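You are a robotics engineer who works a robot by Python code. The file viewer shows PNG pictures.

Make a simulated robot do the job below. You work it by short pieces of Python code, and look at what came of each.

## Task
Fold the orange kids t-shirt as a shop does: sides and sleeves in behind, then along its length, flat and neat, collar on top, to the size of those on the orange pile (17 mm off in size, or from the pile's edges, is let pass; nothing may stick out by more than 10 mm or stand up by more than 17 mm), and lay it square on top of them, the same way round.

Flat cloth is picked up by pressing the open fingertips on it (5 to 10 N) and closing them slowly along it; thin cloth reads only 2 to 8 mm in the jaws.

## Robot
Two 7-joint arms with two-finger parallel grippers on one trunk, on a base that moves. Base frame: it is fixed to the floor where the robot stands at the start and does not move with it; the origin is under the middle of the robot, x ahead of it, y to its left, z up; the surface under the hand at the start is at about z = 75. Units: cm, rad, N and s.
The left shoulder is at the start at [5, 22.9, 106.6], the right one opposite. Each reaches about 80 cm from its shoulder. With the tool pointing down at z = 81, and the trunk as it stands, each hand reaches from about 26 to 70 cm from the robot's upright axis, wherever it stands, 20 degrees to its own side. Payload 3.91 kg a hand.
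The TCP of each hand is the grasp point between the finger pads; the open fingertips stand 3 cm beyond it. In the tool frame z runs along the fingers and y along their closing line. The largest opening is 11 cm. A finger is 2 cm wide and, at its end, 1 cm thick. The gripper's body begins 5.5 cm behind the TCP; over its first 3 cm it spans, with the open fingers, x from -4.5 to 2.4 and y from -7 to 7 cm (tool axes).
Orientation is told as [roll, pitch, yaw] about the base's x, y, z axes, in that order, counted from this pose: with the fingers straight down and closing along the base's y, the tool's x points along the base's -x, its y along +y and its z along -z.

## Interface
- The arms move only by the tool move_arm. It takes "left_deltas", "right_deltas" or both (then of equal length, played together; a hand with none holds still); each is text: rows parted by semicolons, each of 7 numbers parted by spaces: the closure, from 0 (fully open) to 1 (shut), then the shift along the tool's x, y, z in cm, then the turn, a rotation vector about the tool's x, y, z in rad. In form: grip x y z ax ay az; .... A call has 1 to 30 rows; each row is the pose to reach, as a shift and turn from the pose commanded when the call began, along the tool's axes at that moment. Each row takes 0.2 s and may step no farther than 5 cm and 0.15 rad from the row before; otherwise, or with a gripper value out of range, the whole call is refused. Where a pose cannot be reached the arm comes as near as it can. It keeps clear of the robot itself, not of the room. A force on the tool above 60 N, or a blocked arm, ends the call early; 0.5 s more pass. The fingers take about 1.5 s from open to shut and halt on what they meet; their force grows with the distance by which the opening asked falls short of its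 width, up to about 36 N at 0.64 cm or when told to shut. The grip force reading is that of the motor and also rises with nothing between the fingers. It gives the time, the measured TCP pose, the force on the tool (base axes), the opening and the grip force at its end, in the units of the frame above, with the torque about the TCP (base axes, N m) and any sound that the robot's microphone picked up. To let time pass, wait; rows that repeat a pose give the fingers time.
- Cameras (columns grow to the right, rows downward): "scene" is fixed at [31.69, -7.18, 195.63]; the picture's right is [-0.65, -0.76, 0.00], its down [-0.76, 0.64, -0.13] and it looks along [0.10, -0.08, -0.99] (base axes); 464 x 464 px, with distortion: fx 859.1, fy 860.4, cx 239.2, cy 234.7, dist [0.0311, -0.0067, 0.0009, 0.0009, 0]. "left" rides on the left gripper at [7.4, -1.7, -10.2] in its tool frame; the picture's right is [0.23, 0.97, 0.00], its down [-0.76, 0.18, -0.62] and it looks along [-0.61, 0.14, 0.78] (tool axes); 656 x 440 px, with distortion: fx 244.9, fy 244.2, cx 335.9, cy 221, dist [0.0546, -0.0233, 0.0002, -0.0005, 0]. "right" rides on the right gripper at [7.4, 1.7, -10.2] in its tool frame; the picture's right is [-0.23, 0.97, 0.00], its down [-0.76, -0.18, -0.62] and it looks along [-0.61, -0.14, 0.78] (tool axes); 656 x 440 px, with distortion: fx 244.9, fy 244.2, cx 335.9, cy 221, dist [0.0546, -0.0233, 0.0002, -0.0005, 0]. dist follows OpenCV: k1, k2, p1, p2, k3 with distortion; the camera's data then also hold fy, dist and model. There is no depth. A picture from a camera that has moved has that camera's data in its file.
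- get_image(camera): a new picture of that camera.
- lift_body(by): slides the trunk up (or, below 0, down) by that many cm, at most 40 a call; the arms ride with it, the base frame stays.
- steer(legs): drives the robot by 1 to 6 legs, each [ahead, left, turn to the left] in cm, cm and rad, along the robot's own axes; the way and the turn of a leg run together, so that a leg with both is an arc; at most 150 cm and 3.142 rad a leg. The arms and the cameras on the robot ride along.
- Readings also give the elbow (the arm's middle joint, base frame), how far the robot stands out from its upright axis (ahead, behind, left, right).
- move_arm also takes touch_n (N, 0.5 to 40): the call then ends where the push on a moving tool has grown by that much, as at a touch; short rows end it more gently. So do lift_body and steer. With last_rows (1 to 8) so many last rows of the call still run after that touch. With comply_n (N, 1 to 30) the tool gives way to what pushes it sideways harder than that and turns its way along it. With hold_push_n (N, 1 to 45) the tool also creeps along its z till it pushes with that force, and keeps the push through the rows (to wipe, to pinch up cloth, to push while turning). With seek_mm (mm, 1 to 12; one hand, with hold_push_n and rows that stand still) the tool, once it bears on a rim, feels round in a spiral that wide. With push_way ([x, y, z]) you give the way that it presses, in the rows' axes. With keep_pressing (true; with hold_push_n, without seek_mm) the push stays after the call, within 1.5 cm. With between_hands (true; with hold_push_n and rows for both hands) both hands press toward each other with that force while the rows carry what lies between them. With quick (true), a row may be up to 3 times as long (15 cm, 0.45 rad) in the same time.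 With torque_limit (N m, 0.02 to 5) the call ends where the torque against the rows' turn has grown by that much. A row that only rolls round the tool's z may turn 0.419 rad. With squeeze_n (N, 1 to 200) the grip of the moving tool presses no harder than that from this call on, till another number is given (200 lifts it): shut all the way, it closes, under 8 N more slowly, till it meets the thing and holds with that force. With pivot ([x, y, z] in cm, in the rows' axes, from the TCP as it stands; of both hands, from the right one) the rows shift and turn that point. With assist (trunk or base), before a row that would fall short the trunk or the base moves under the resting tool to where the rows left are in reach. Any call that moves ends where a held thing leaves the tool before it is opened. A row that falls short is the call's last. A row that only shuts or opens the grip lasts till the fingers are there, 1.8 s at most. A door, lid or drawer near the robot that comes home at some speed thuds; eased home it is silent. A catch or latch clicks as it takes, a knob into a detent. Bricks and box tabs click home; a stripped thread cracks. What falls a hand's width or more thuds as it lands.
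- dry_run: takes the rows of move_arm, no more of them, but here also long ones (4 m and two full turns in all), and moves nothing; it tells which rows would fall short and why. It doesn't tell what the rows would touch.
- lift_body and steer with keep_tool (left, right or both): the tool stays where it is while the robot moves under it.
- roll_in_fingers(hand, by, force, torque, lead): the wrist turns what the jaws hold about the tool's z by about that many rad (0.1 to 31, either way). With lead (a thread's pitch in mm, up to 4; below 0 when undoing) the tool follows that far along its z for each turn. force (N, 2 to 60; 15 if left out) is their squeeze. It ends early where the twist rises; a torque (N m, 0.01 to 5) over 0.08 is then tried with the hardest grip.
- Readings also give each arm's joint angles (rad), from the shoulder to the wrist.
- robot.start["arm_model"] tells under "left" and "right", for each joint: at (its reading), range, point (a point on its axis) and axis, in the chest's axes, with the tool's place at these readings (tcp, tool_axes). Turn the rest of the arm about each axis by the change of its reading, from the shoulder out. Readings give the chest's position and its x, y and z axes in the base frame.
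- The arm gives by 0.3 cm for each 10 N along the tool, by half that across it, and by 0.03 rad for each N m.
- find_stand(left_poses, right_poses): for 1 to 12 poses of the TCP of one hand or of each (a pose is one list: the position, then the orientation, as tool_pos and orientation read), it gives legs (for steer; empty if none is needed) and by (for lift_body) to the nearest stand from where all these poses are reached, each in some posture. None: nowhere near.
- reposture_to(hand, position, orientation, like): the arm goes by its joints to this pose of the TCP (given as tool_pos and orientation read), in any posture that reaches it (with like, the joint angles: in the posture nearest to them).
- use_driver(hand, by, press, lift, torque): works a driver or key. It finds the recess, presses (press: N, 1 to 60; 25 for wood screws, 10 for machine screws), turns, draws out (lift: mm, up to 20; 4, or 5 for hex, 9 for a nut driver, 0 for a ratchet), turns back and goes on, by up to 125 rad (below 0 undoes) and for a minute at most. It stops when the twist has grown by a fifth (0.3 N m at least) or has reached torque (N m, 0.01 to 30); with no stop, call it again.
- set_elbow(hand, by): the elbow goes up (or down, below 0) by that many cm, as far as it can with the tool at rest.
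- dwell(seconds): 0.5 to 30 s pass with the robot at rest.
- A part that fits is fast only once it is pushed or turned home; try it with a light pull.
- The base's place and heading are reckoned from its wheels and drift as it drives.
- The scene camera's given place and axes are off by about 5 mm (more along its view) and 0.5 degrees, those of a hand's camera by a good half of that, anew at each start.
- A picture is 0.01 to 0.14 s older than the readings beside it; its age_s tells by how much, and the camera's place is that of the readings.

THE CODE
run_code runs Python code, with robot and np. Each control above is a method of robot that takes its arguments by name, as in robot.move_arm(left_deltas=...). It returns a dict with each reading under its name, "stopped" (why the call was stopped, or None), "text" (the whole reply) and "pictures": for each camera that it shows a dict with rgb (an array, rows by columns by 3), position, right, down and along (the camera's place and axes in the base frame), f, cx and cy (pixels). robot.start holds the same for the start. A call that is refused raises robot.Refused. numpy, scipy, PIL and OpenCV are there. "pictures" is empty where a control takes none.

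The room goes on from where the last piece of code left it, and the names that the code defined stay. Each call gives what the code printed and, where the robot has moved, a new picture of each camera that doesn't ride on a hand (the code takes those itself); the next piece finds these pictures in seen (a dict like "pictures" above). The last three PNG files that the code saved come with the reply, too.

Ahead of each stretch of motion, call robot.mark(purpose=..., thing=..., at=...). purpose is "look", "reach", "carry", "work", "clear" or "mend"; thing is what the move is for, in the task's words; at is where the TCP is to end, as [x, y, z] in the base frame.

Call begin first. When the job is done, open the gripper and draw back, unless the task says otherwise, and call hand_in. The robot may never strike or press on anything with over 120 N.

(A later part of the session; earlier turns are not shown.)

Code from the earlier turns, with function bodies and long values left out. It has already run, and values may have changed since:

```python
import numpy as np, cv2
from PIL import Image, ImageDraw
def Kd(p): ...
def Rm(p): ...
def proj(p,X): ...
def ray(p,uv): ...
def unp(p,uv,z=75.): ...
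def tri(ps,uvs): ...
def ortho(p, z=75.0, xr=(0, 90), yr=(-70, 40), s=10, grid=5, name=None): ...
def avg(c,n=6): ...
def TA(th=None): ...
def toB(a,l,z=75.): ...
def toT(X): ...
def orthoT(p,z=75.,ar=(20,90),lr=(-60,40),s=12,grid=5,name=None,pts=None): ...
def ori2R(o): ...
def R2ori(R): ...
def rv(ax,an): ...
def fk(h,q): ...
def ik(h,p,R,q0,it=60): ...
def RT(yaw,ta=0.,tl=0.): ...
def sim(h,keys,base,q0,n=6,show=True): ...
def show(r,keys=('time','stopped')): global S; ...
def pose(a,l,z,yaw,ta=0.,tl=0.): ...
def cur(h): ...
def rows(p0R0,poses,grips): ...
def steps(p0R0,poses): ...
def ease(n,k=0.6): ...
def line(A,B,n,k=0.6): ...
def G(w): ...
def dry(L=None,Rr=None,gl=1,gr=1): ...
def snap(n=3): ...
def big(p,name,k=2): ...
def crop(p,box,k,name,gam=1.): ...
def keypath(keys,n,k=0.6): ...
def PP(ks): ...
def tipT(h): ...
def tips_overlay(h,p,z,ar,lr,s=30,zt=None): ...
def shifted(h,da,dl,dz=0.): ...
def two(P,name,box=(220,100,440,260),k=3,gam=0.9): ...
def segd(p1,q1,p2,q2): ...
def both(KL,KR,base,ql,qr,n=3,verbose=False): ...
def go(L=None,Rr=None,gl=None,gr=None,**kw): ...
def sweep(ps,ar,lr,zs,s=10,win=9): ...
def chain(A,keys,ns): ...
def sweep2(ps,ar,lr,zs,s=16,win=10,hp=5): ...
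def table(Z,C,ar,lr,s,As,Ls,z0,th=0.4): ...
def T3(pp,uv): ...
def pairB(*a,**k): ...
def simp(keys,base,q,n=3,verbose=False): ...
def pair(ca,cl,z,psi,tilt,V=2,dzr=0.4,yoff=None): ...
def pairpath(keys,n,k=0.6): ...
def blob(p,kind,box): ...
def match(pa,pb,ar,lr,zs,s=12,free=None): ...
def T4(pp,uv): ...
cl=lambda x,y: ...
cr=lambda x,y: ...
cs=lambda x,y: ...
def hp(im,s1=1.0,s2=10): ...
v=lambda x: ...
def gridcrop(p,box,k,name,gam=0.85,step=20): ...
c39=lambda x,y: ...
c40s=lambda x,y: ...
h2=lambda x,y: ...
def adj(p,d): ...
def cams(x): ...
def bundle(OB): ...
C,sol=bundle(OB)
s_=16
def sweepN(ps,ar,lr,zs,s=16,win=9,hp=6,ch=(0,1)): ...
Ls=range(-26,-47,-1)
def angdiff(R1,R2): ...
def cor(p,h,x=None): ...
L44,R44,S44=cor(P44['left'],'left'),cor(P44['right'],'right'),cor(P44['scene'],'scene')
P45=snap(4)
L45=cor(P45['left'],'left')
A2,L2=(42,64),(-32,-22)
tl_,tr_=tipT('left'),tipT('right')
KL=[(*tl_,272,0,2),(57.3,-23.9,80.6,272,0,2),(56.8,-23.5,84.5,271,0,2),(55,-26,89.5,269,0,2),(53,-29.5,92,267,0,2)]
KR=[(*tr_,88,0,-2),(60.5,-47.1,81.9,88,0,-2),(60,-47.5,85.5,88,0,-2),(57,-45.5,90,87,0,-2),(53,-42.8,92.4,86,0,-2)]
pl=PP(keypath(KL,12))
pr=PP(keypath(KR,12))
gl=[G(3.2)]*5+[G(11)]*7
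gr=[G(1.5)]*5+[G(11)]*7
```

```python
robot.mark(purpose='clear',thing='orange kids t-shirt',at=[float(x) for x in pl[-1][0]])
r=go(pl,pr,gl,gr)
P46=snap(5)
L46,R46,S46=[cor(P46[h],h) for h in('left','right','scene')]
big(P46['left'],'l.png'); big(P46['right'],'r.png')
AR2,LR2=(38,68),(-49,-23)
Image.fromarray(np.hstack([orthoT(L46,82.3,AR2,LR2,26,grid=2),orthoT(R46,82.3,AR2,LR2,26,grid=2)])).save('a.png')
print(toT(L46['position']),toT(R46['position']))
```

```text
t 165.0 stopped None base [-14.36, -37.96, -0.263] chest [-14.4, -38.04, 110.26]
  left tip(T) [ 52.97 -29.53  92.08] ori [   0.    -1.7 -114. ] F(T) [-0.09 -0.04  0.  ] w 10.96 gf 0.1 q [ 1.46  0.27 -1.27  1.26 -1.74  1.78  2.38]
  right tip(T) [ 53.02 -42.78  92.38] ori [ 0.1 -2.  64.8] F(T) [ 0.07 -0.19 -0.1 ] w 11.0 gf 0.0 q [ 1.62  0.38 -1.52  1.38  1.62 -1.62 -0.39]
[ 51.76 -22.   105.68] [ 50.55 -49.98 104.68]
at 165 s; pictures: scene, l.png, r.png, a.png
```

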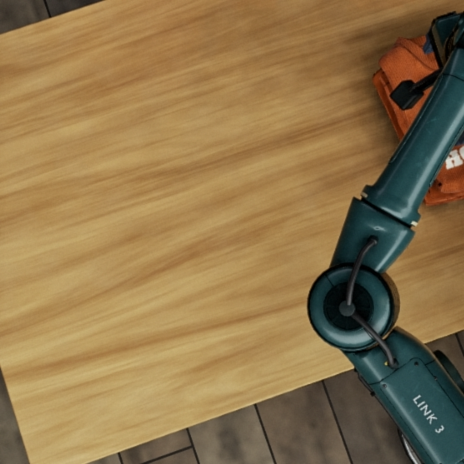

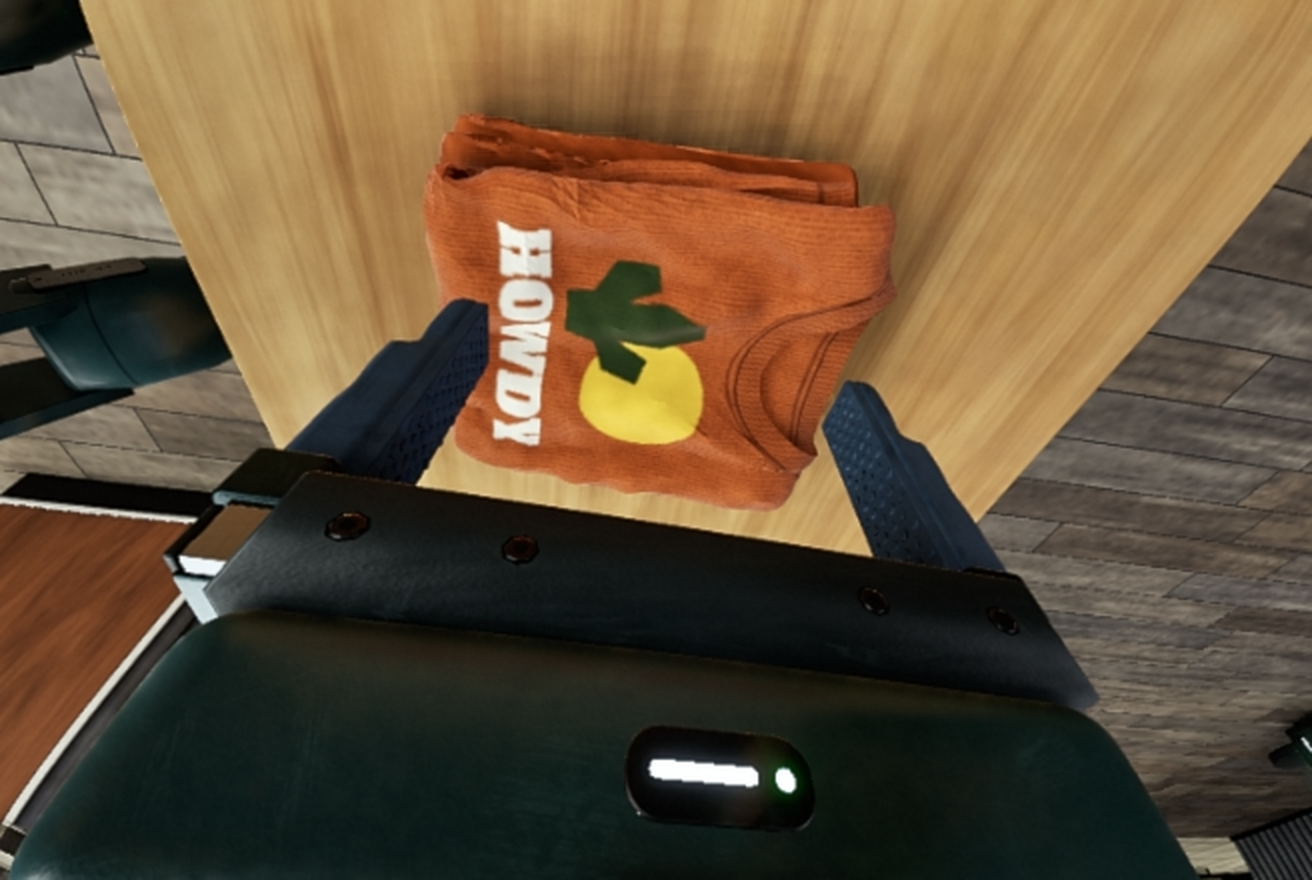

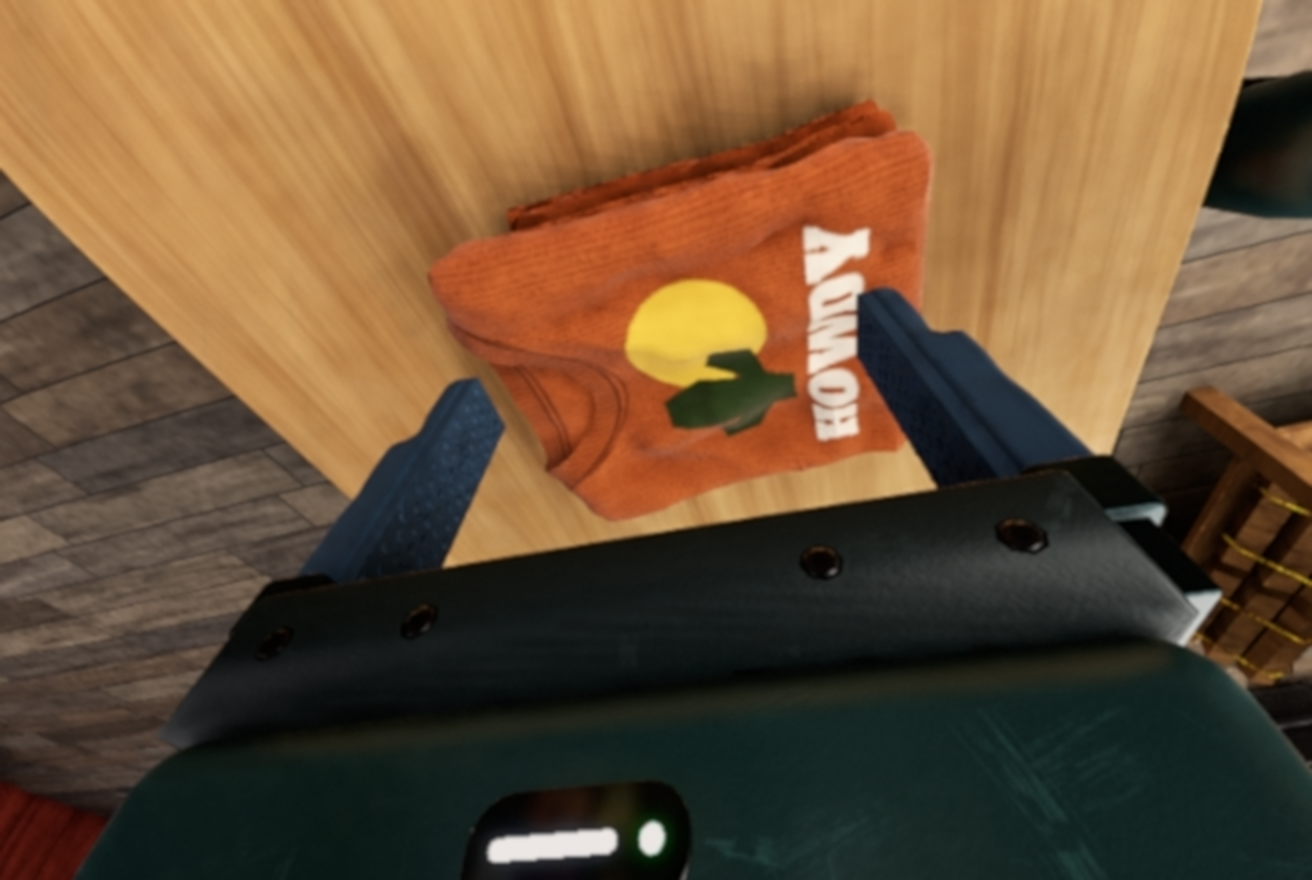

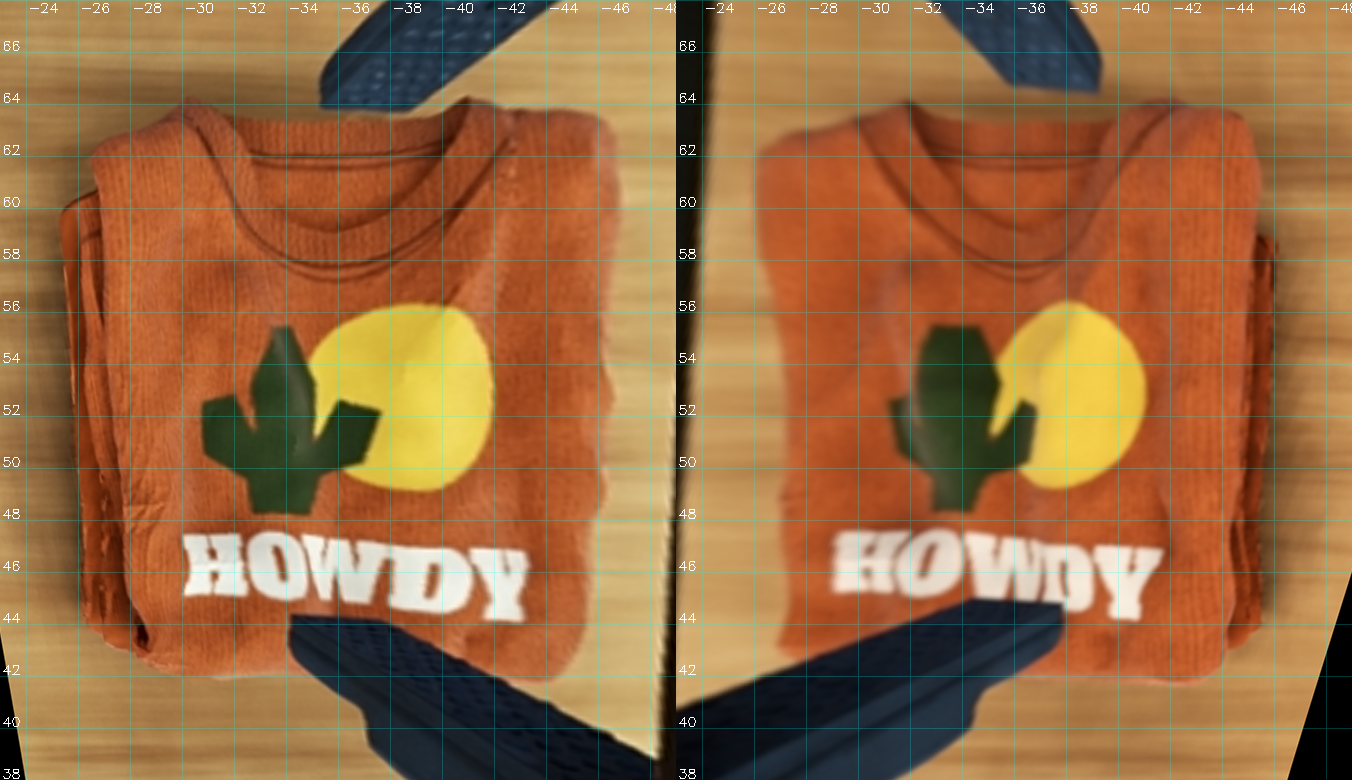

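```python
AR,LR_=(40,67),(-48,-24)
zs=np.arange(81,85.6,0.1)
Z,Cc=sweepN([L46,R46],AR,LR_,zs,win=9,hp=6); table(Z,Cc,AR,LR_,s_,range(64,41,-1),Ls,80.7,0.55)
Z,Cc=sweepN([L46,L44],AR,LR_,zs,win=9,hp=4); table(Z,Cc,AR,LR_,s_,range(64,41,-1),Ls,80.7,0.6)
gridcrop(P46['left'],(200,50,460,265),5,'l.png'); gridcrop(P46['right'],(205,40,475,270),5,'r.png')
```

```text
-26  -27  -28  -29  -30  -31  -32  -33  -34  -35  -36  -37  -38  -39  -40  -41  -42  -43  -44  -45  -46
  64   .    .    .   1.0  3.8  4.1   .    .    .    .    .    .    .    .    .    .   0.8   .   0.3   .    . 
  63  1.2  1.4  1.3   .    .    .   1.5  1.5  0.6  0.8  0.7   .    .    .    .   1.1   .    .   2.2   .    . 
  62   .   1.5   .    .   1.9  1.9  3.2  1.5   .   1.0  1.4  1.2   .   2.3  1.1  1.1   .    .    .    .    . 
  61   .   0.7   .    .   1.9  1.9  1.7   .   0.9  0.9  1.1  1.6  1.7   .   1.1  2.9   .    .    .    .    . 
  60   .   3.7   .    .    .   1.7  1.6   .   0.9  0.9  1.1  1.5  1.5   .    .   2.9   .    .    .    .   4.7
  59  3.9  3.8   .    .    .    .   1.2  1.1  0.9  0.9  1.2  1.5   .    .   2.8   .    .    .    .    .    . 
  58  4.0  3.9  3.9   .    .   1.3  1.3  1.1  1.0  0.9  1.4  1.7  1.8   .    .   3.1   .    .    .   4.7  4.7
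  57   .   4.0  4.0   .    .    .   1.5   .   1.1  1.0  1.5  1.7  1.9  3.0  3.1  2.9   .    .   4.7  4.7  4.7
  56   .   4.1  4.1   .    .    .    .   2.2  1.3  1.2  1.4  1.6  2.0  3.0  2.9  2.7  2.7   .   4.7  4.7  4.7
  55   .    .    .    .    .    .   2.2  2.2  1.3  1.2  1.3  1.5  1.8  2.9  2.7  2.5  2.5   .   4.8  4.7  4.7
  54  3.7   .    .    .    .   2.0  2.0  2.1  1.3  1.3  1.3  1.3   .   2.6  2.4  2.4  2.4   .    .   4.7  4.7
  53  3.7  1.3   .    .   1.3   .   1.9  1.9   .   1.4  1.4   .   2.2  2.2  2.4  2.3  2.3   .    .   4.7  4.7
  52   .   1.3   .    .   1.2  1.2  1.9  1.9  1.6  1.5  1.5  2.1  2.2  2.2  2.4  2.4  2.4   .   4.7  4.7  4.7
  51   .   4.6   .   4.1  1.1  1.1  1.1   .   1.6  1.6  1.5  2.1  2.1  2.6  2.5  2.5  2.4   .   4.7  4.7  4.7
  50   .   4.7   .    .   1.1  1.0  1.1  1.3  1.9  1.9  1.9  2.0  2.0  2.8  2.7  2.6   .    .   4.7  4.7  4.7
  49   .   4.8   .    .    .   1.1  1.4  1.4  2.0  2.0  1.9  1.9  2.4  2.9  2.8  2.8  2.9   .   4.7  4.7  4.7
  48   .   4.8   .    .   2.3  2.1   .    .   2.0  2.0  1.7  1.7  2.3  3.1  3.1  3.0  2.9   .   4.8   .    . 
  47   .    .   0.5   .   2.4  2.2  4.1   .   1.2  2.1  1.7  1.6  1.6  3.0  3.2  3.1  2.9  2.9  4.8  4.8   . 
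  46   .    .   0.5  2.5  2.5  2.3  2.5  2.6  1.3   .    .    .    .   0.4  3.2  3.2  3.1  3.1  4.7  4.7   . 
  45   .    .    .    .   2.4   .    .    .   0.3   .    .    .    .    .   3.1  3.2  3.3   .   4.8  4.8  4.8
  44   .    .    .    .    .    .    .    .    .    .    .    .    .    .    .   3.2  3.3   .    .   2.1   . 
  43   .    .    .    .    .    .    .    .    .    .    .    .    .    .    .    .    .    .    .    .   2.2
  42   .    .    .    .    .    .    .    .    .    .    .    .    .    .    .    .    .    .    .    .   2.4
      -26  -27  -28  -29  -30  -31  -32  -33  -34  -35  -36  -37  -38  -39  -40  -41  -42  -43  -44  -45  -46
  64   .    .    .    .   0.6  0.8  0.5  0.4  0.3   .    .    .    .    .    .    .    .    .    .    .    . 
  63   .    .    .    .   1.2  1.3  0.9  0.6  0.4  0.4  0.5  0.4   .    .    .    .    .    .    .    .    . 
  62   .    .   1.2  1.5  1.8  1.6  1.2  0.6  0.4  0.5  0.6  0.5   .    .    .    .    .    .    .    .    . 
  61   .   0.5  1.5   .   2.3  2.0  1.4  0.7  0.6  0.7   .    .    .    .    .    .    .    .    .    .    . 
  60  1.0  0.8  0.9  1.3  3.1  2.2  1.7  0.7  0.3   .    .    .    .    .    .    .    .    .    .    .    . 
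  59  1.4  1.0  1.0  1.2  0.5  2.5  1.3  0.6  0.3   .    .    .    .    .    .    .    .    .    .    .    . 
  58  1.9  1.2  1.2  1.0  0.4  0.3  1.4  0.6  0.3   .    .    .    .    .    .    .    .    .    .    .    . 
  57  1.9  1.2  1.2  0.8  0.5  0.6  0.4  0.3  0.3  0.3  0.3  0.3  2.0  0.6  0.3   .    .   0.8   .    .    . 
  56   .   1.6  1.4   .   0.4  1.1  0.3  1.6  0.8  0.3  0.5  0.9  0.9  0.3  0.3  1.2  1.1  1.2   .    .    . 
  55   .   1.9  1.4   .   0.9  4.0  2.4  1.6  0.9  0.4  2.5  1.8  1.0  1.4  1.5  1.5  1.5  1.2   .    .    . 
  54   .   0.7  0.6  1.2  4.8  3.9  2.5  1.5  0.8  0.3  0.3  0.3  0.3   .   1.9  1.5  1.5  1.2   .    .    . 
  53   .   0.4  0.6  4.5  2.9  2.5  2.4  1.2  0.3  0.3  0.3  2.0  1.8  1.0  1.9  1.6  1.6  1.3   .    .    . 
  52   .   0.3  0.6  3.5  1.6  1.1  2.4  1.2  0.3  0.3  0.3  1.8  1.6  1.4  2.1  1.7  1.7  1.3   .    .    . 
  51   .   0.3  0.5  1.1  1.3  1.0  1.5  1.0  0.3  0.7  0.3  1.6  1.1   .    .   2.0  1.7  1.2   .    .    . 
  50   .   0.3  0.5  0.7  1.8  1.4  1.4  0.9   .    .    .    .    .    .    .    .    .    .    .    .    . 
  49   .    .   0.6  2.4  2.1  1.8  1.5  1.6  1.5   .    .    .    .    .    .    .    .    .    .    .    . 
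  48   .    .   1.1  2.3  2.0  1.8  1.8  1.8  1.8  1.3   .   2.6   .    .    .    .    .    .    .    .    . 
  47   .    .   0.9  2.2  2.0  1.9  1.8  1.9  1.9  1.6  1.2  2.1   .    .    .    .    .    .    .    .    . 
  46   .    .   1.2  1.6  2.1  2.1  2.1  2.4  2.1  1.7  1.3  1.8  1.6   .    .    .    .    .    .    .    . 
  45   .    .   1.4  1.6  2.1  2.1  2.2  1.9   .    .   1.2  0.4  2.0  2.5   .    .    .    .    .    .    . 
  44   .    .   1.6  1.6  1.8  2.1  2.0   .    .    .    .    .    .    .    .    .    .    .    .    .    . 
  43   .    .   1.7  1.6  1.2  2.3  2.2   .    .    .    .    .    .    .    .    .    .    .    .    .    . 
  42   .    .    .   2.6   .   2.2  2.1   .    .    .    .    .    .    .    .    .    .    .    .    .    .
at 165 s; pictures: l.png, r.png
```

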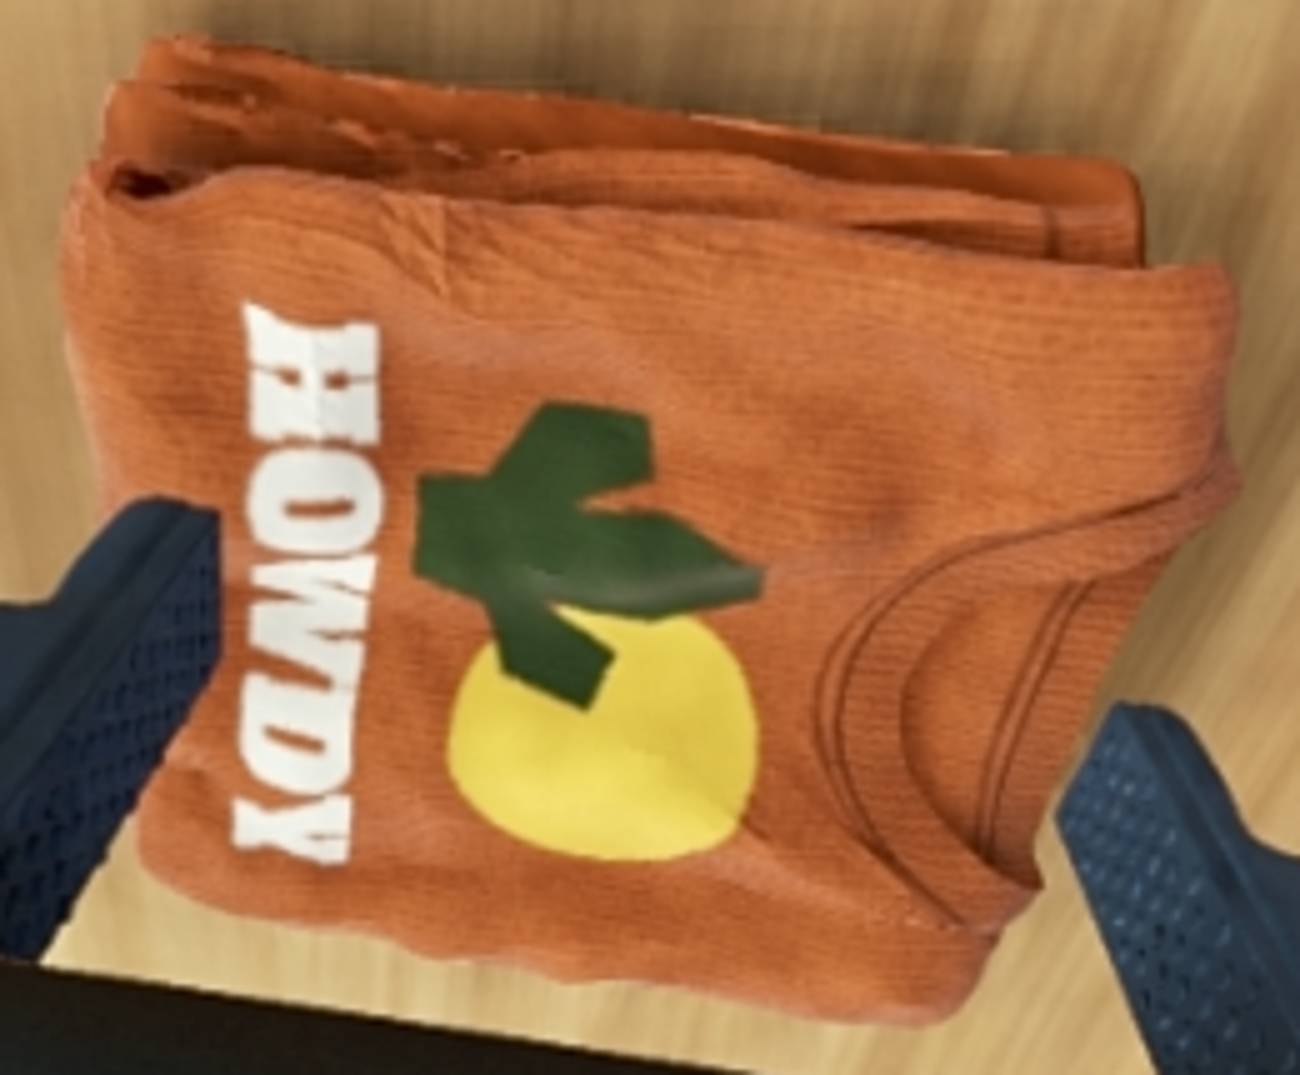

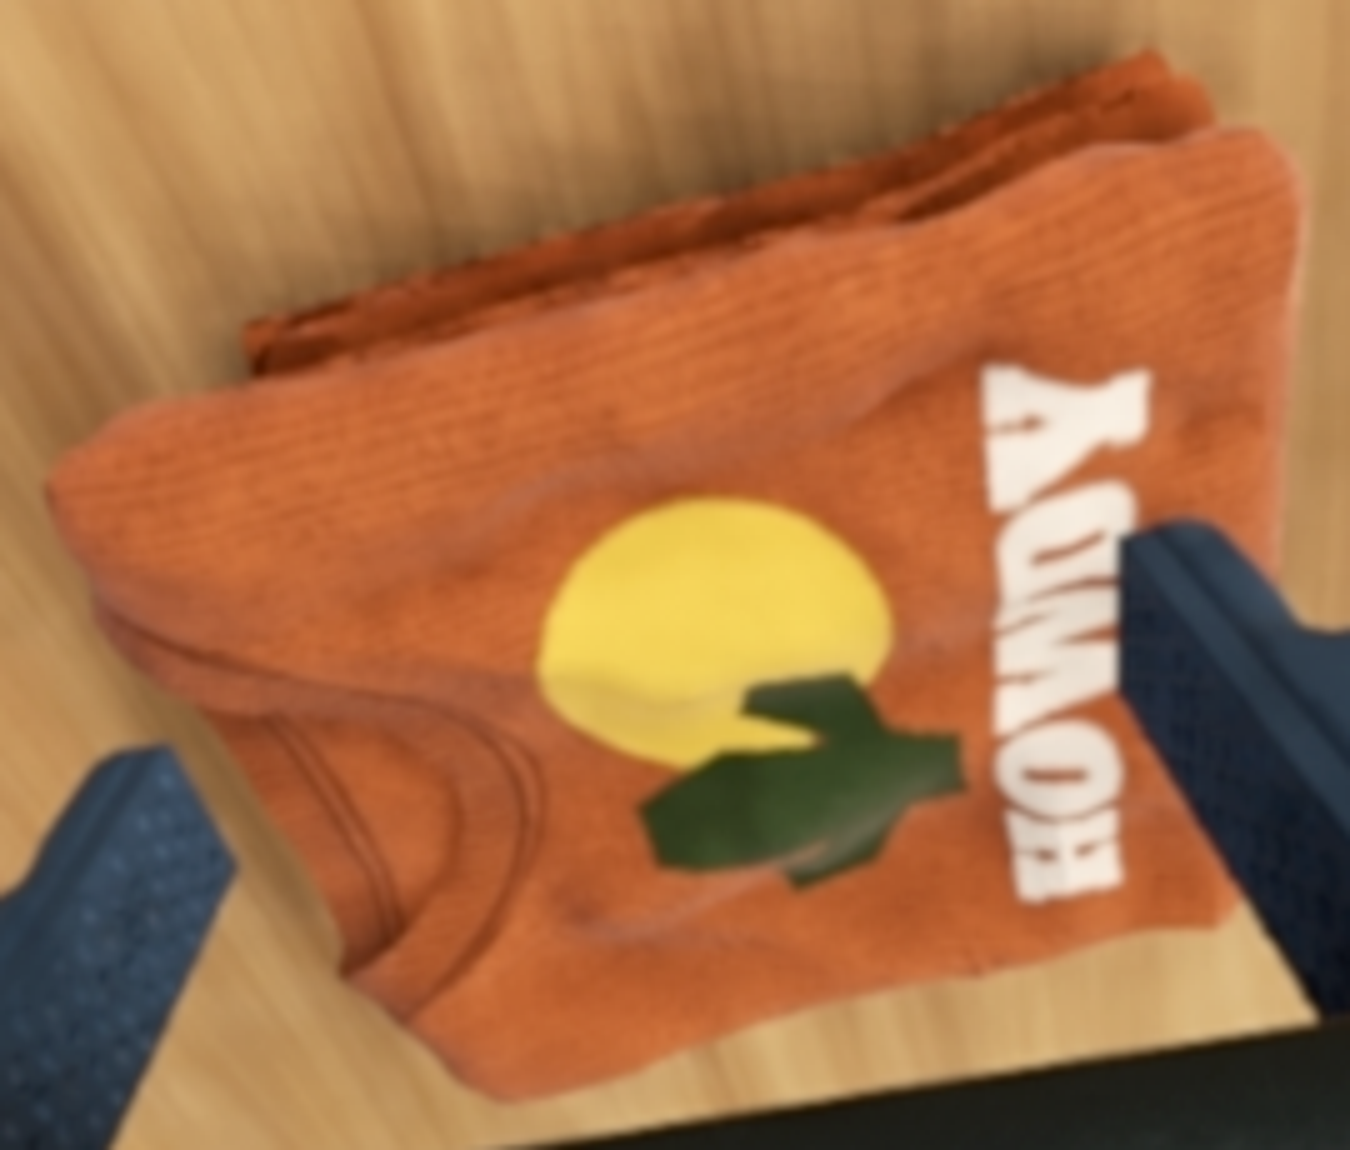

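```python
tr_=tipT('right')
pr=PP(keypath([(*tr_,86,0,-2),(51.8,-42.2,88.5,87,0,-2),(51.3,-42.0,85.2,88,0,-2)],6))
robot.mark(purpose='reach',thing='orange kids t-shirt, to pat it flat',at=[float(x) for x in pr[-1][0]])
r=go(None,pr,None,G(8.5))
pr=[shifted('right',0,0,-d) for d in (0.6,1.2,1.8,2.4,2.9,3.4,3.8,4.2,4.6,5.0,5.3)]
robot.mark(purpose='work',thing='orange kids t-shirt, pat it flat',at=[float(x) for x in pr[-2][0]])
r=go(None,pr,None,G(8.5),touch_n=6)
P47=snap(2)
tr_=tipT('right')
pr=PP(keypath([(*tr_,88,0,-2),(51.3,-42.05,85,88,0,-2),(53.0,-42.8,92.4,86,0,-2)],9))
robot.mark(purpose='clear',thing='orange kids t-shirt',at=[float(x) for x in pr[-1][0]])
r=go(None,pr,None,[G(8.5)]*5+[0]*4)
P48=snap(5)
L48,R48,S48=[cor(P48[h],h) for h in('left','right','scene')]
Image.fromarray(np.hstack([orthoT(L48,82.3,AR2,LR2,26,grid=2),orthoT(R48,82.3,AR2,LR2,26,grid=2)])).save('a.png')
gridcrop(P48['left'],(200,50,460,265),5,'l.png'); gridcrop(P48['right'],(205,40,475,270),5,'r.png')
Z,Cc=sweepN([L48,R48],AR,LR_,zs,win=9,hp=6); table(Z,Cc,AR,LR_,s_,range(64,41,-1),Ls,80.7,0.55)
```

```text
t 166.5 stopped None base [-14.36, -37.96, -0.263] chest [-14.39, -38.01, 110.41]
  left tip(T) [ 52.97 -29.52  92.07] ori [   0.    -1.5 -114. ] F(T) [ 0.02  0.22 -0.1 ] w 10.96 gf 0.1 q [ 1.46  0.27 -1.27  1.26 -1.74  1.78  2.38]
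  right tip(T) [ 51.21 -42.03  85.26] ori [ 0.  -1.8 67.2] F(T) [-0.09 -0.04  0.  ] w 8.5 gf 0.2 q [ 1.52  0.38 -1.59  1.46  1.54 -1.49 -0.36]
t 169.3 stopped None base [-14.36, -37.96, -0.263] chest [-14.42, -38.0, 110.41]
  left tip(T) [ 52.95 -29.53  92.08] ori [   0.    -1.5 -114. ] F(T) [0. 0. 0.] w 10.96 gf 0.1 q [ 1.46  0.27 -1.27  1.26 -1.74  1.78  2.38]
  right tip(T) [ 51.24 -42.01  80.12] ori [-0.1 -1.8 67.2] F(T) [-0.35 -0.78  3.9 ] w 8.46 gf 0.1 q [ 1.43  0.37 -1.62  1.42  1.46 -1.42 -0.38]
t 171.9 stopped None base [-14.36, -37.96, -0.263] chest [-14.39, -38.01, 110.4]
  left tip(T) [ 52.97 -29.52  92.07] ori [   0.    -1.5 -114. ] F(T) [ 0.09  0.04 -0.1 ] w 10.96 gf 0.0 q [ 1.46  0.27 -1.27  1.26 -1.74  1.78  2.38]
  right tip(T) [ 53.08 -42.82  92.15] ori [ 0.4 -2.3 65. ] F(T) [-0.37 -0.14 -0.2 ] w 11.0 gf 0.0 q [ 1.62  0.38 -1.52  1.38  1.62 -1.61 -0.4 ]
      -26  -27  -28  -29  -30  -31  -32  -33  -34  -35  -36  -37  -38  -39  -40  -41  -42  -43  -44  -45  -46
  64   .    .    .   1.0  4.0  4.0  4.0   .    .    .    .    .    .    .    .    .    .    .   0.3   .    . 
  63  1.0  1.4  1.4  1.2   .    .    .   1.5  0.5  0.6  0.3   .    .    .    .   0.5  0.5  0.5   .   0.8  0.8
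  62   .    .    .    .   1.9  1.9  3.2  1.5  0.3  0.8  0.9  1.0  1.2   .   2.3   .   0.5   .    .    .    . 
  61  3.6   .    .    .   1.9  1.9  1.8   .    .   0.9  0.9  1.6  1.6   .   0.4  2.4   .    .    .    .    . 
  60   .   3.7  3.7   .    .   1.8   .    .   0.9  1.1  1.3  1.5  1.6  1.8   .    .    .    .    .    .   4.4
  59  3.9  1.8  3.8   .    .    .    .   1.1  0.9  1.0  1.4  1.4  1.5  3.6  2.0  2.1   .    .    .    .    . 
  58   .   3.9  3.9   .    .    .   1.3  1.0  0.9  0.8  0.9  1.3  1.3  1.4   .   1.8   .    .    .    .   4.2
  57   .   4.0  4.0   .    .    .    .    .    .   0.9  0.9  1.0  1.1  1.3  1.6   .    .   1.1   .   4.2  4.2
  56   .   4.1  4.1   .    .    .    .   2.2  2.0  1.0  1.0  1.1  1.1  1.4  1.3   .    .   1.0   .   4.2  4.2
  55   .    .   4.2   .    .    .   2.3  2.3  2.2  1.1  1.0  1.0  1.1  1.3  0.9  0.8  0.7   .    .   4.2  4.3
  54  3.6   .    .    .    .    .   2.2  2.2   .   1.2  1.1  1.1  1.4   .   0.7  0.6  0.6  0.6   .   4.3  4.3
  53   .    .    .    .    .    .   2.1  2.1  2.1  1.3  1.2  1.1  1.6  1.6  0.7  0.7  0.7  0.7   .   4.3  4.3
  52   .    .    .    .   1.2  1.2  2.1  2.1   .   1.4  1.3  1.4  1.6  1.6  0.8  0.7  0.7  0.7   .   4.3  4.3
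  51   .   4.6   .    .   1.1  1.1  1.1   .    .   1.4  1.4  1.6  1.6  1.6  1.0  0.9  0.8   .    .   4.3  4.3
  50   .   4.7   .    .    .   1.1  1.1   .    .   1.8  1.5  1.5  1.6  1.6  1.2  1.0  0.9  1.0   .   4.2  4.2
  49   .   4.8   .    .    .    .   1.3  1.4  1.7  1.8  1.7  1.5  1.5  1.7   .    .    .    .    .   4.3  4.3
  48  3.8  4.8   .    .   2.5  2.3  2.0  1.4  1.8  1.9  1.8  1.4  1.5  1.3  0.9  0.9  0.5  0.5   .   4.3  4.3
  47   .    .    .    .    .   2.4   .    .    .    .   0.6  1.4  1.5  0.3  0.7  0.6  0.4  0.5   .   4.3  4.3
  46   .    .   0.6   .   2.8  2.5  2.7  2.7  1.4   .    .   1.5  1.5  0.3   .   0.6  0.5  0.5   .   4.3  4.3
  45   .    .    .    .    .    .    .    .   0.3   .    .    .   1.5  1.4   .   0.8  0.8  0.8   .   4.3  4.3
  44   .    .    .    .    .    .    .    .    .    .    .    .    .    .    .   0.9  0.9  0.9   .    .    . 
  43   .    .    .    .    .    .    .    .    .    .    .    .    .    .    .    .    .    .    .    .    . 
  42   .    .    .    .    .    .    .    .    .    .    .    .    .    .    .    .    .    .    .    .   2.4
at 172 s; pictures: scene, a.png, l.png, r.png
```

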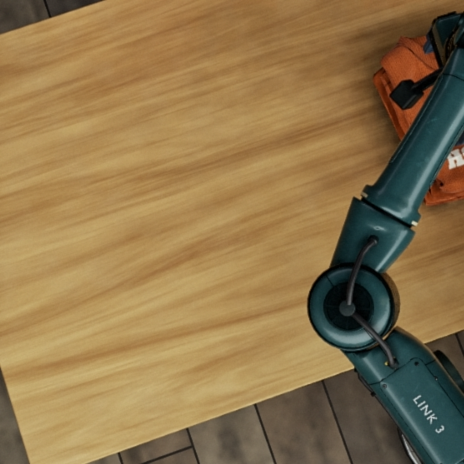

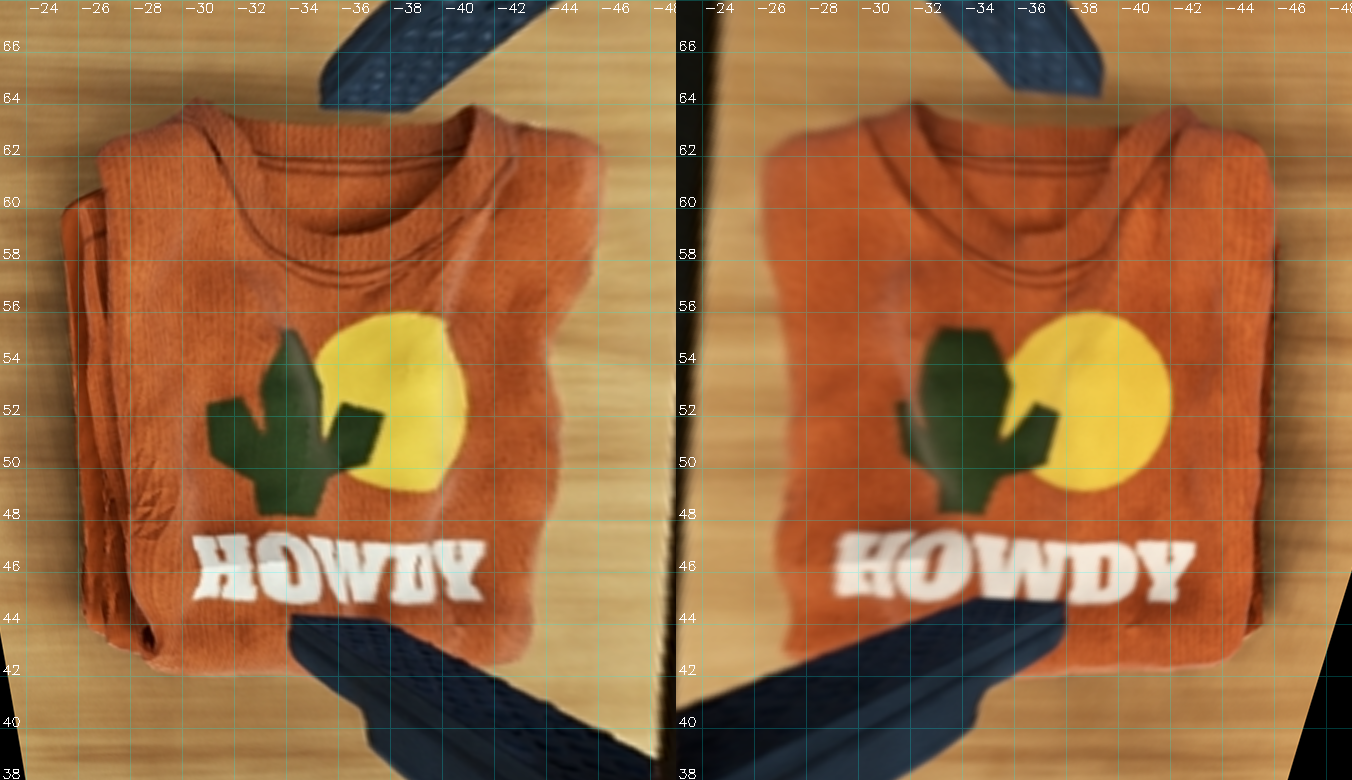

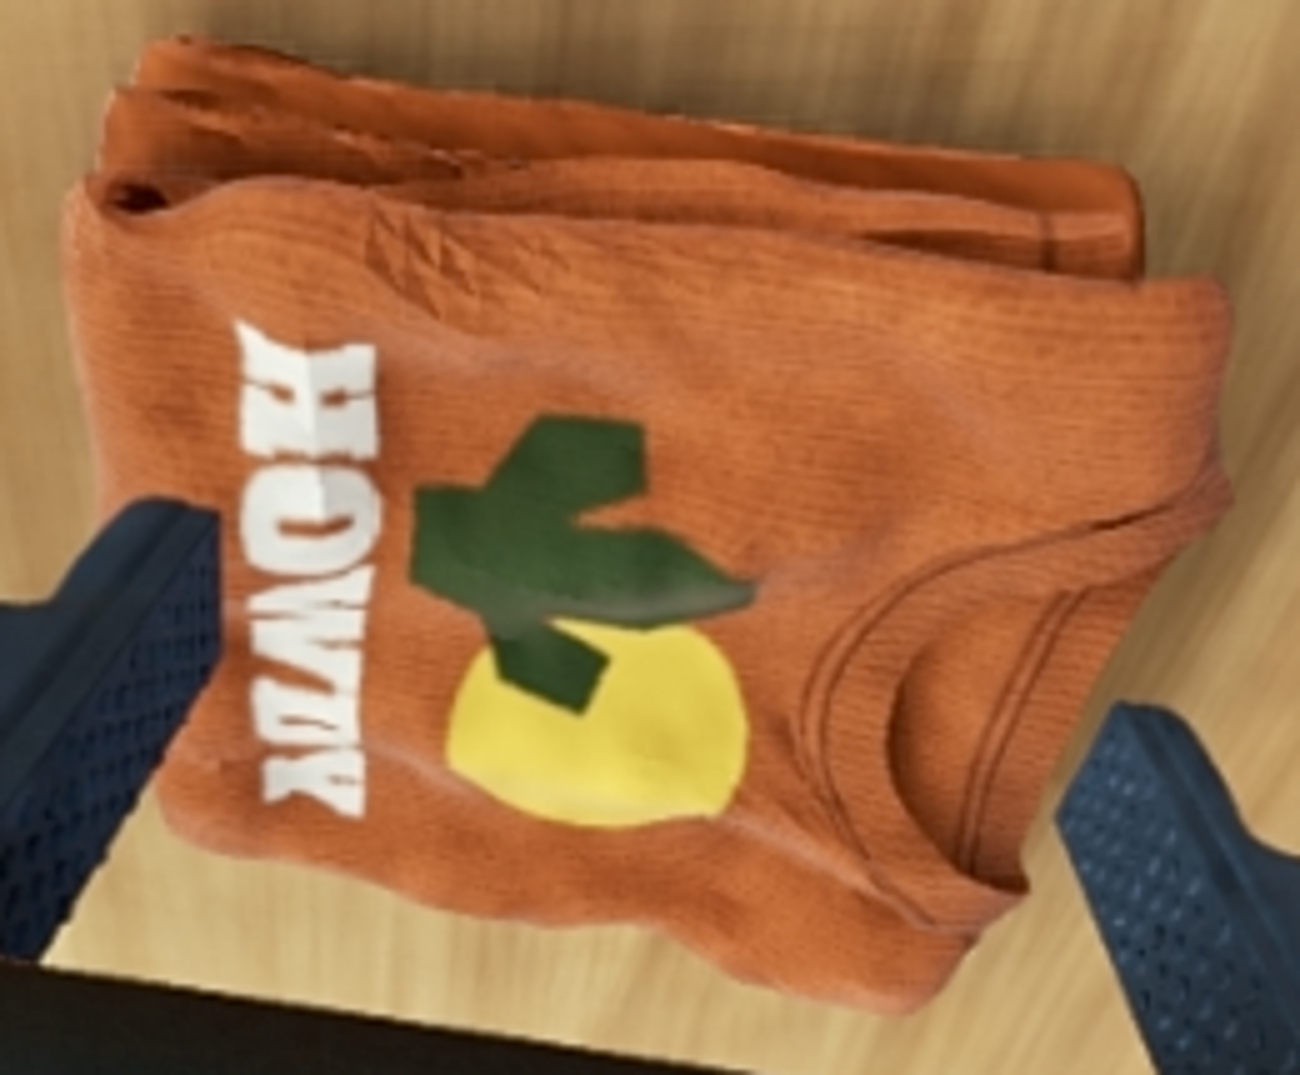

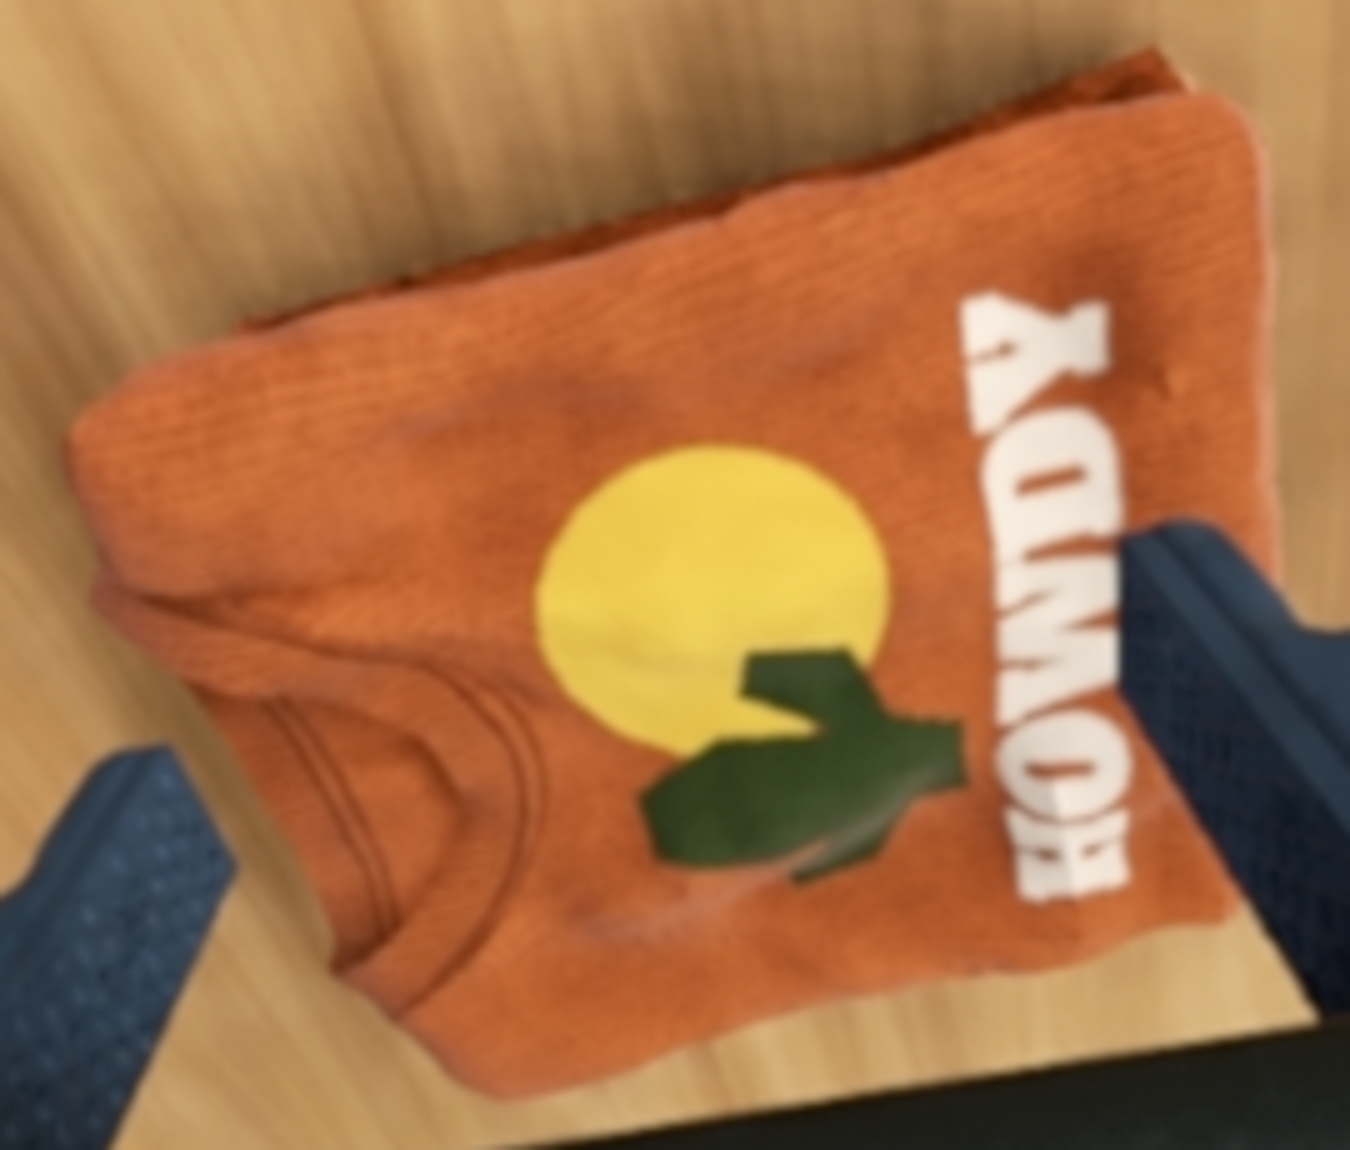

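```python
A2=(40,66)
ims=[orthoT(C['36L'],79.8,A2,(-31,-24),36,grid=1),orthoT(L48,81.2,A2,(-31,-24),36,grid=1),orthoT(S48,81.2,A2,(-31,-24),36,grid=1),
     orthoT(C['36R'],79.8,A2,(-48,-41),36,grid=1),orthoT(R46,82.8,A2,(-48,-41),36,grid=1),orthoT(R48,81.4,A2,(-48,-41),36,grid=1)]
Image.fromarray(np.hstack(ims)).save('a.png')
gridcrop(P47['right'],(150,20,560,250),3.5,'r.png')
```

```text
at 172 s; pictures: a.png, r.png
```

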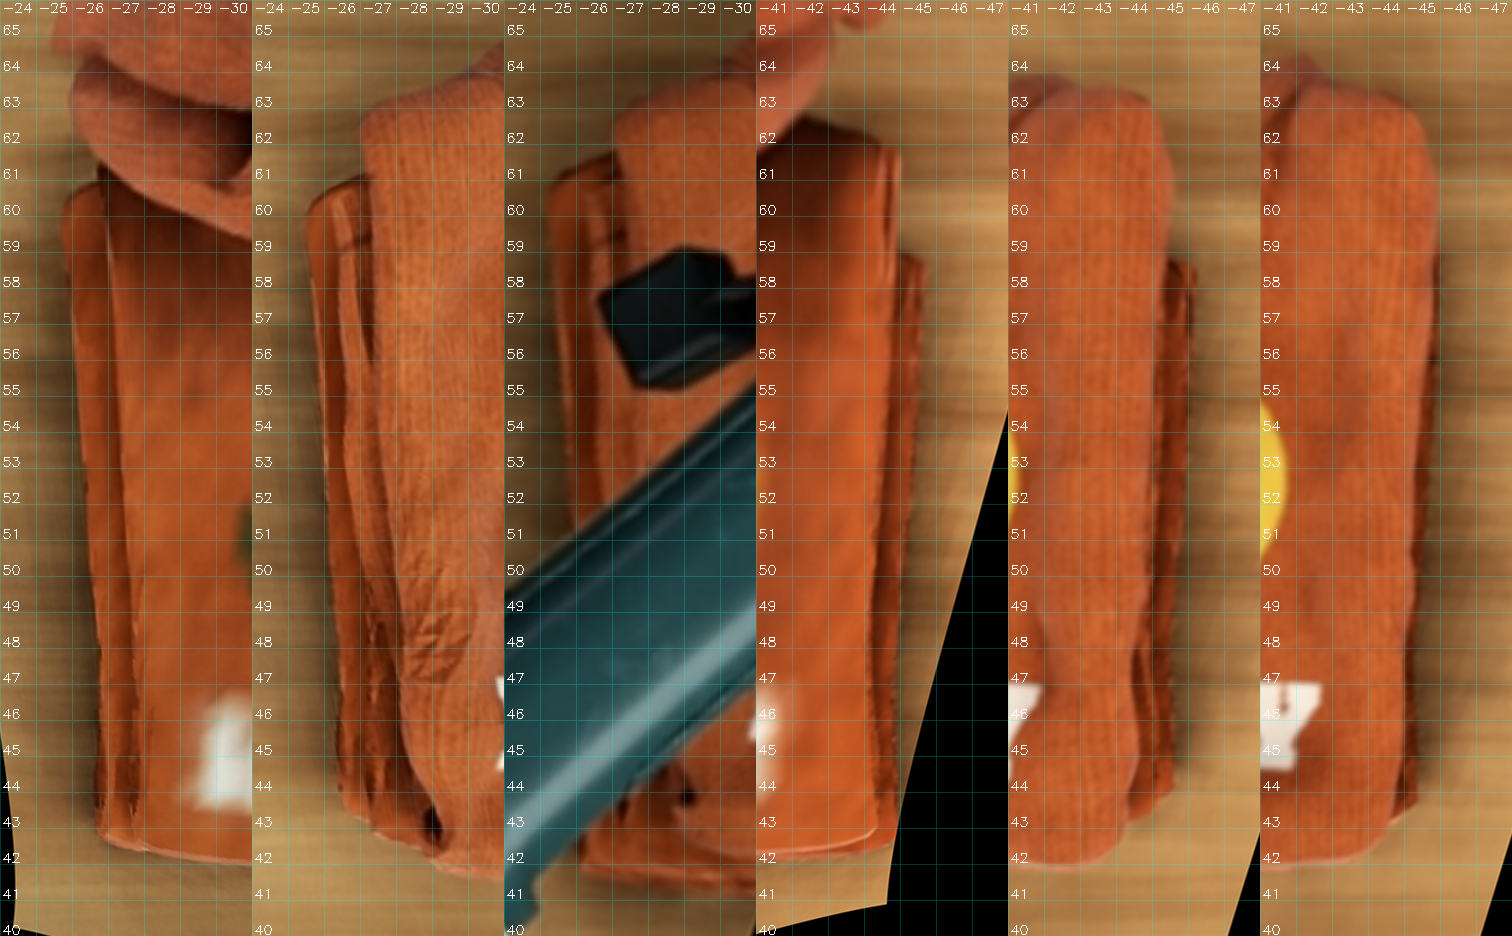

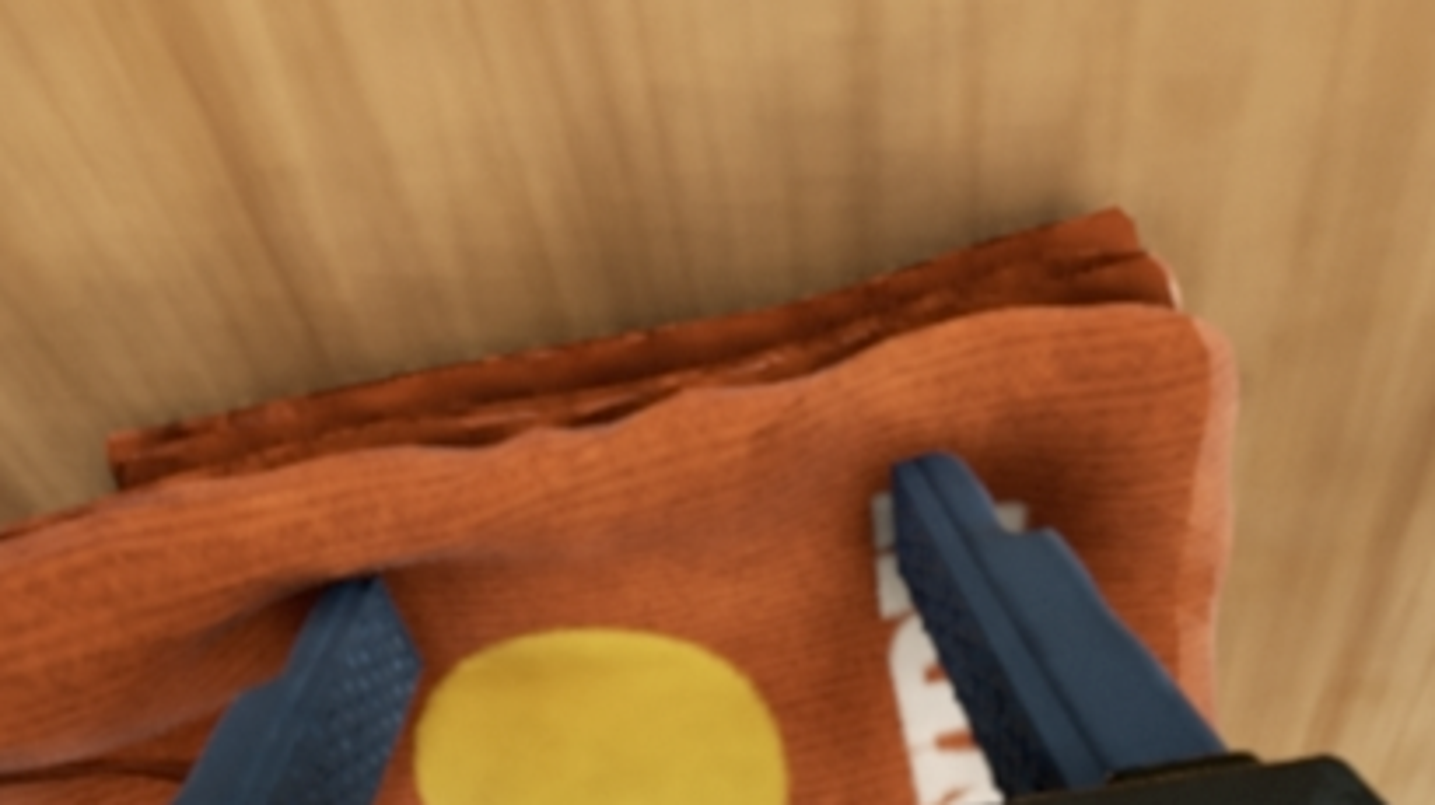

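```python
tl_,tr_=tipT('left'),tipT('right')
pl=PP(keypath([(*tl_,267,0,2),(51.8,-29.6,88.3,271,0,2),(51.3,-29.7,84.9,274,0,2)],7))
pr=PP(keypath([(*tr_,86,0,-2),(56,-46.5,89.5,87,0,-2),(57.5,-48.2,85.5,88,0,-2)],7))
robot.mark(purpose='reach',thing='orange kids t-shirt, to pat it flat and square',at=[float(x) for x in pl[-1][0]])
r=go(pl,pr,G(9.5),G(5.0))
P49=snap(3)
pl=[shifted('left',0,0,-d) for d in (0.6,1.2,1.8,2.4,2.9,3.4,3.8,4.2,4.6,4.9)]
robot.mark(purpose='work',thing='orange kids t-shirt, pat it flat',at=[float(x) for x in pl[-1][0]])
r=go(pl,None,G(9.5),None,touch_n=5)
P50=snap(2)
big(P49['left'],'l0.png'); big(P50['left'],'l.png'); big(P50['right'],'r.png')
```

```text
t 173.8 stopped None base [-14.36, -37.96, -0.263] chest [-14.4, -38.05, 110.53]
  left tip(T) [ 51.33 -29.75  84.9 ] ori [  -0.1   -2.5 -107. ] F(T) [-0.19 -0.07 -0.1 ] w 9.48 gf 0.1 q [ 1.32  0.31 -1.31  1.36 -1.81  1.66  2.54]
  right tip(T) [ 57.48 -48.18  85.61] ori [ 0.1 -1.9 66.9] F(T) [-0.22  0.02  0.1 ] w 5.03 gf 0.0 q [ 1.51  0.44 -1.57  1.24  1.55 -1.51 -0.63]
t 176.3 stopped None base [-14.36, -37.96, -0.263] chest [-14.41, -38.04, 110.51]
  left tip(T) [ 51.3  -29.71  80.1 ] ori [  -0.1   -2.5 -107.1] F(T) [-0.05  0.41  2.1 ] w 9.48 gf 0.1 q [ 1.25  0.31 -1.35  1.33 -1.86  1.57  2.52]
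  right tip(T) [ 57.45 -48.16  85.55] ori [ 0.1 -1.9 66.9] F(T) [-0.22  0.02  0.1 ] w 5.03 gf 0.1 q [ 1.51  0.44 -1.57  1.24  1.55 -1.5  -0.63]
at 177 s; pictures: scene, l0.png, l.png, r.png
```

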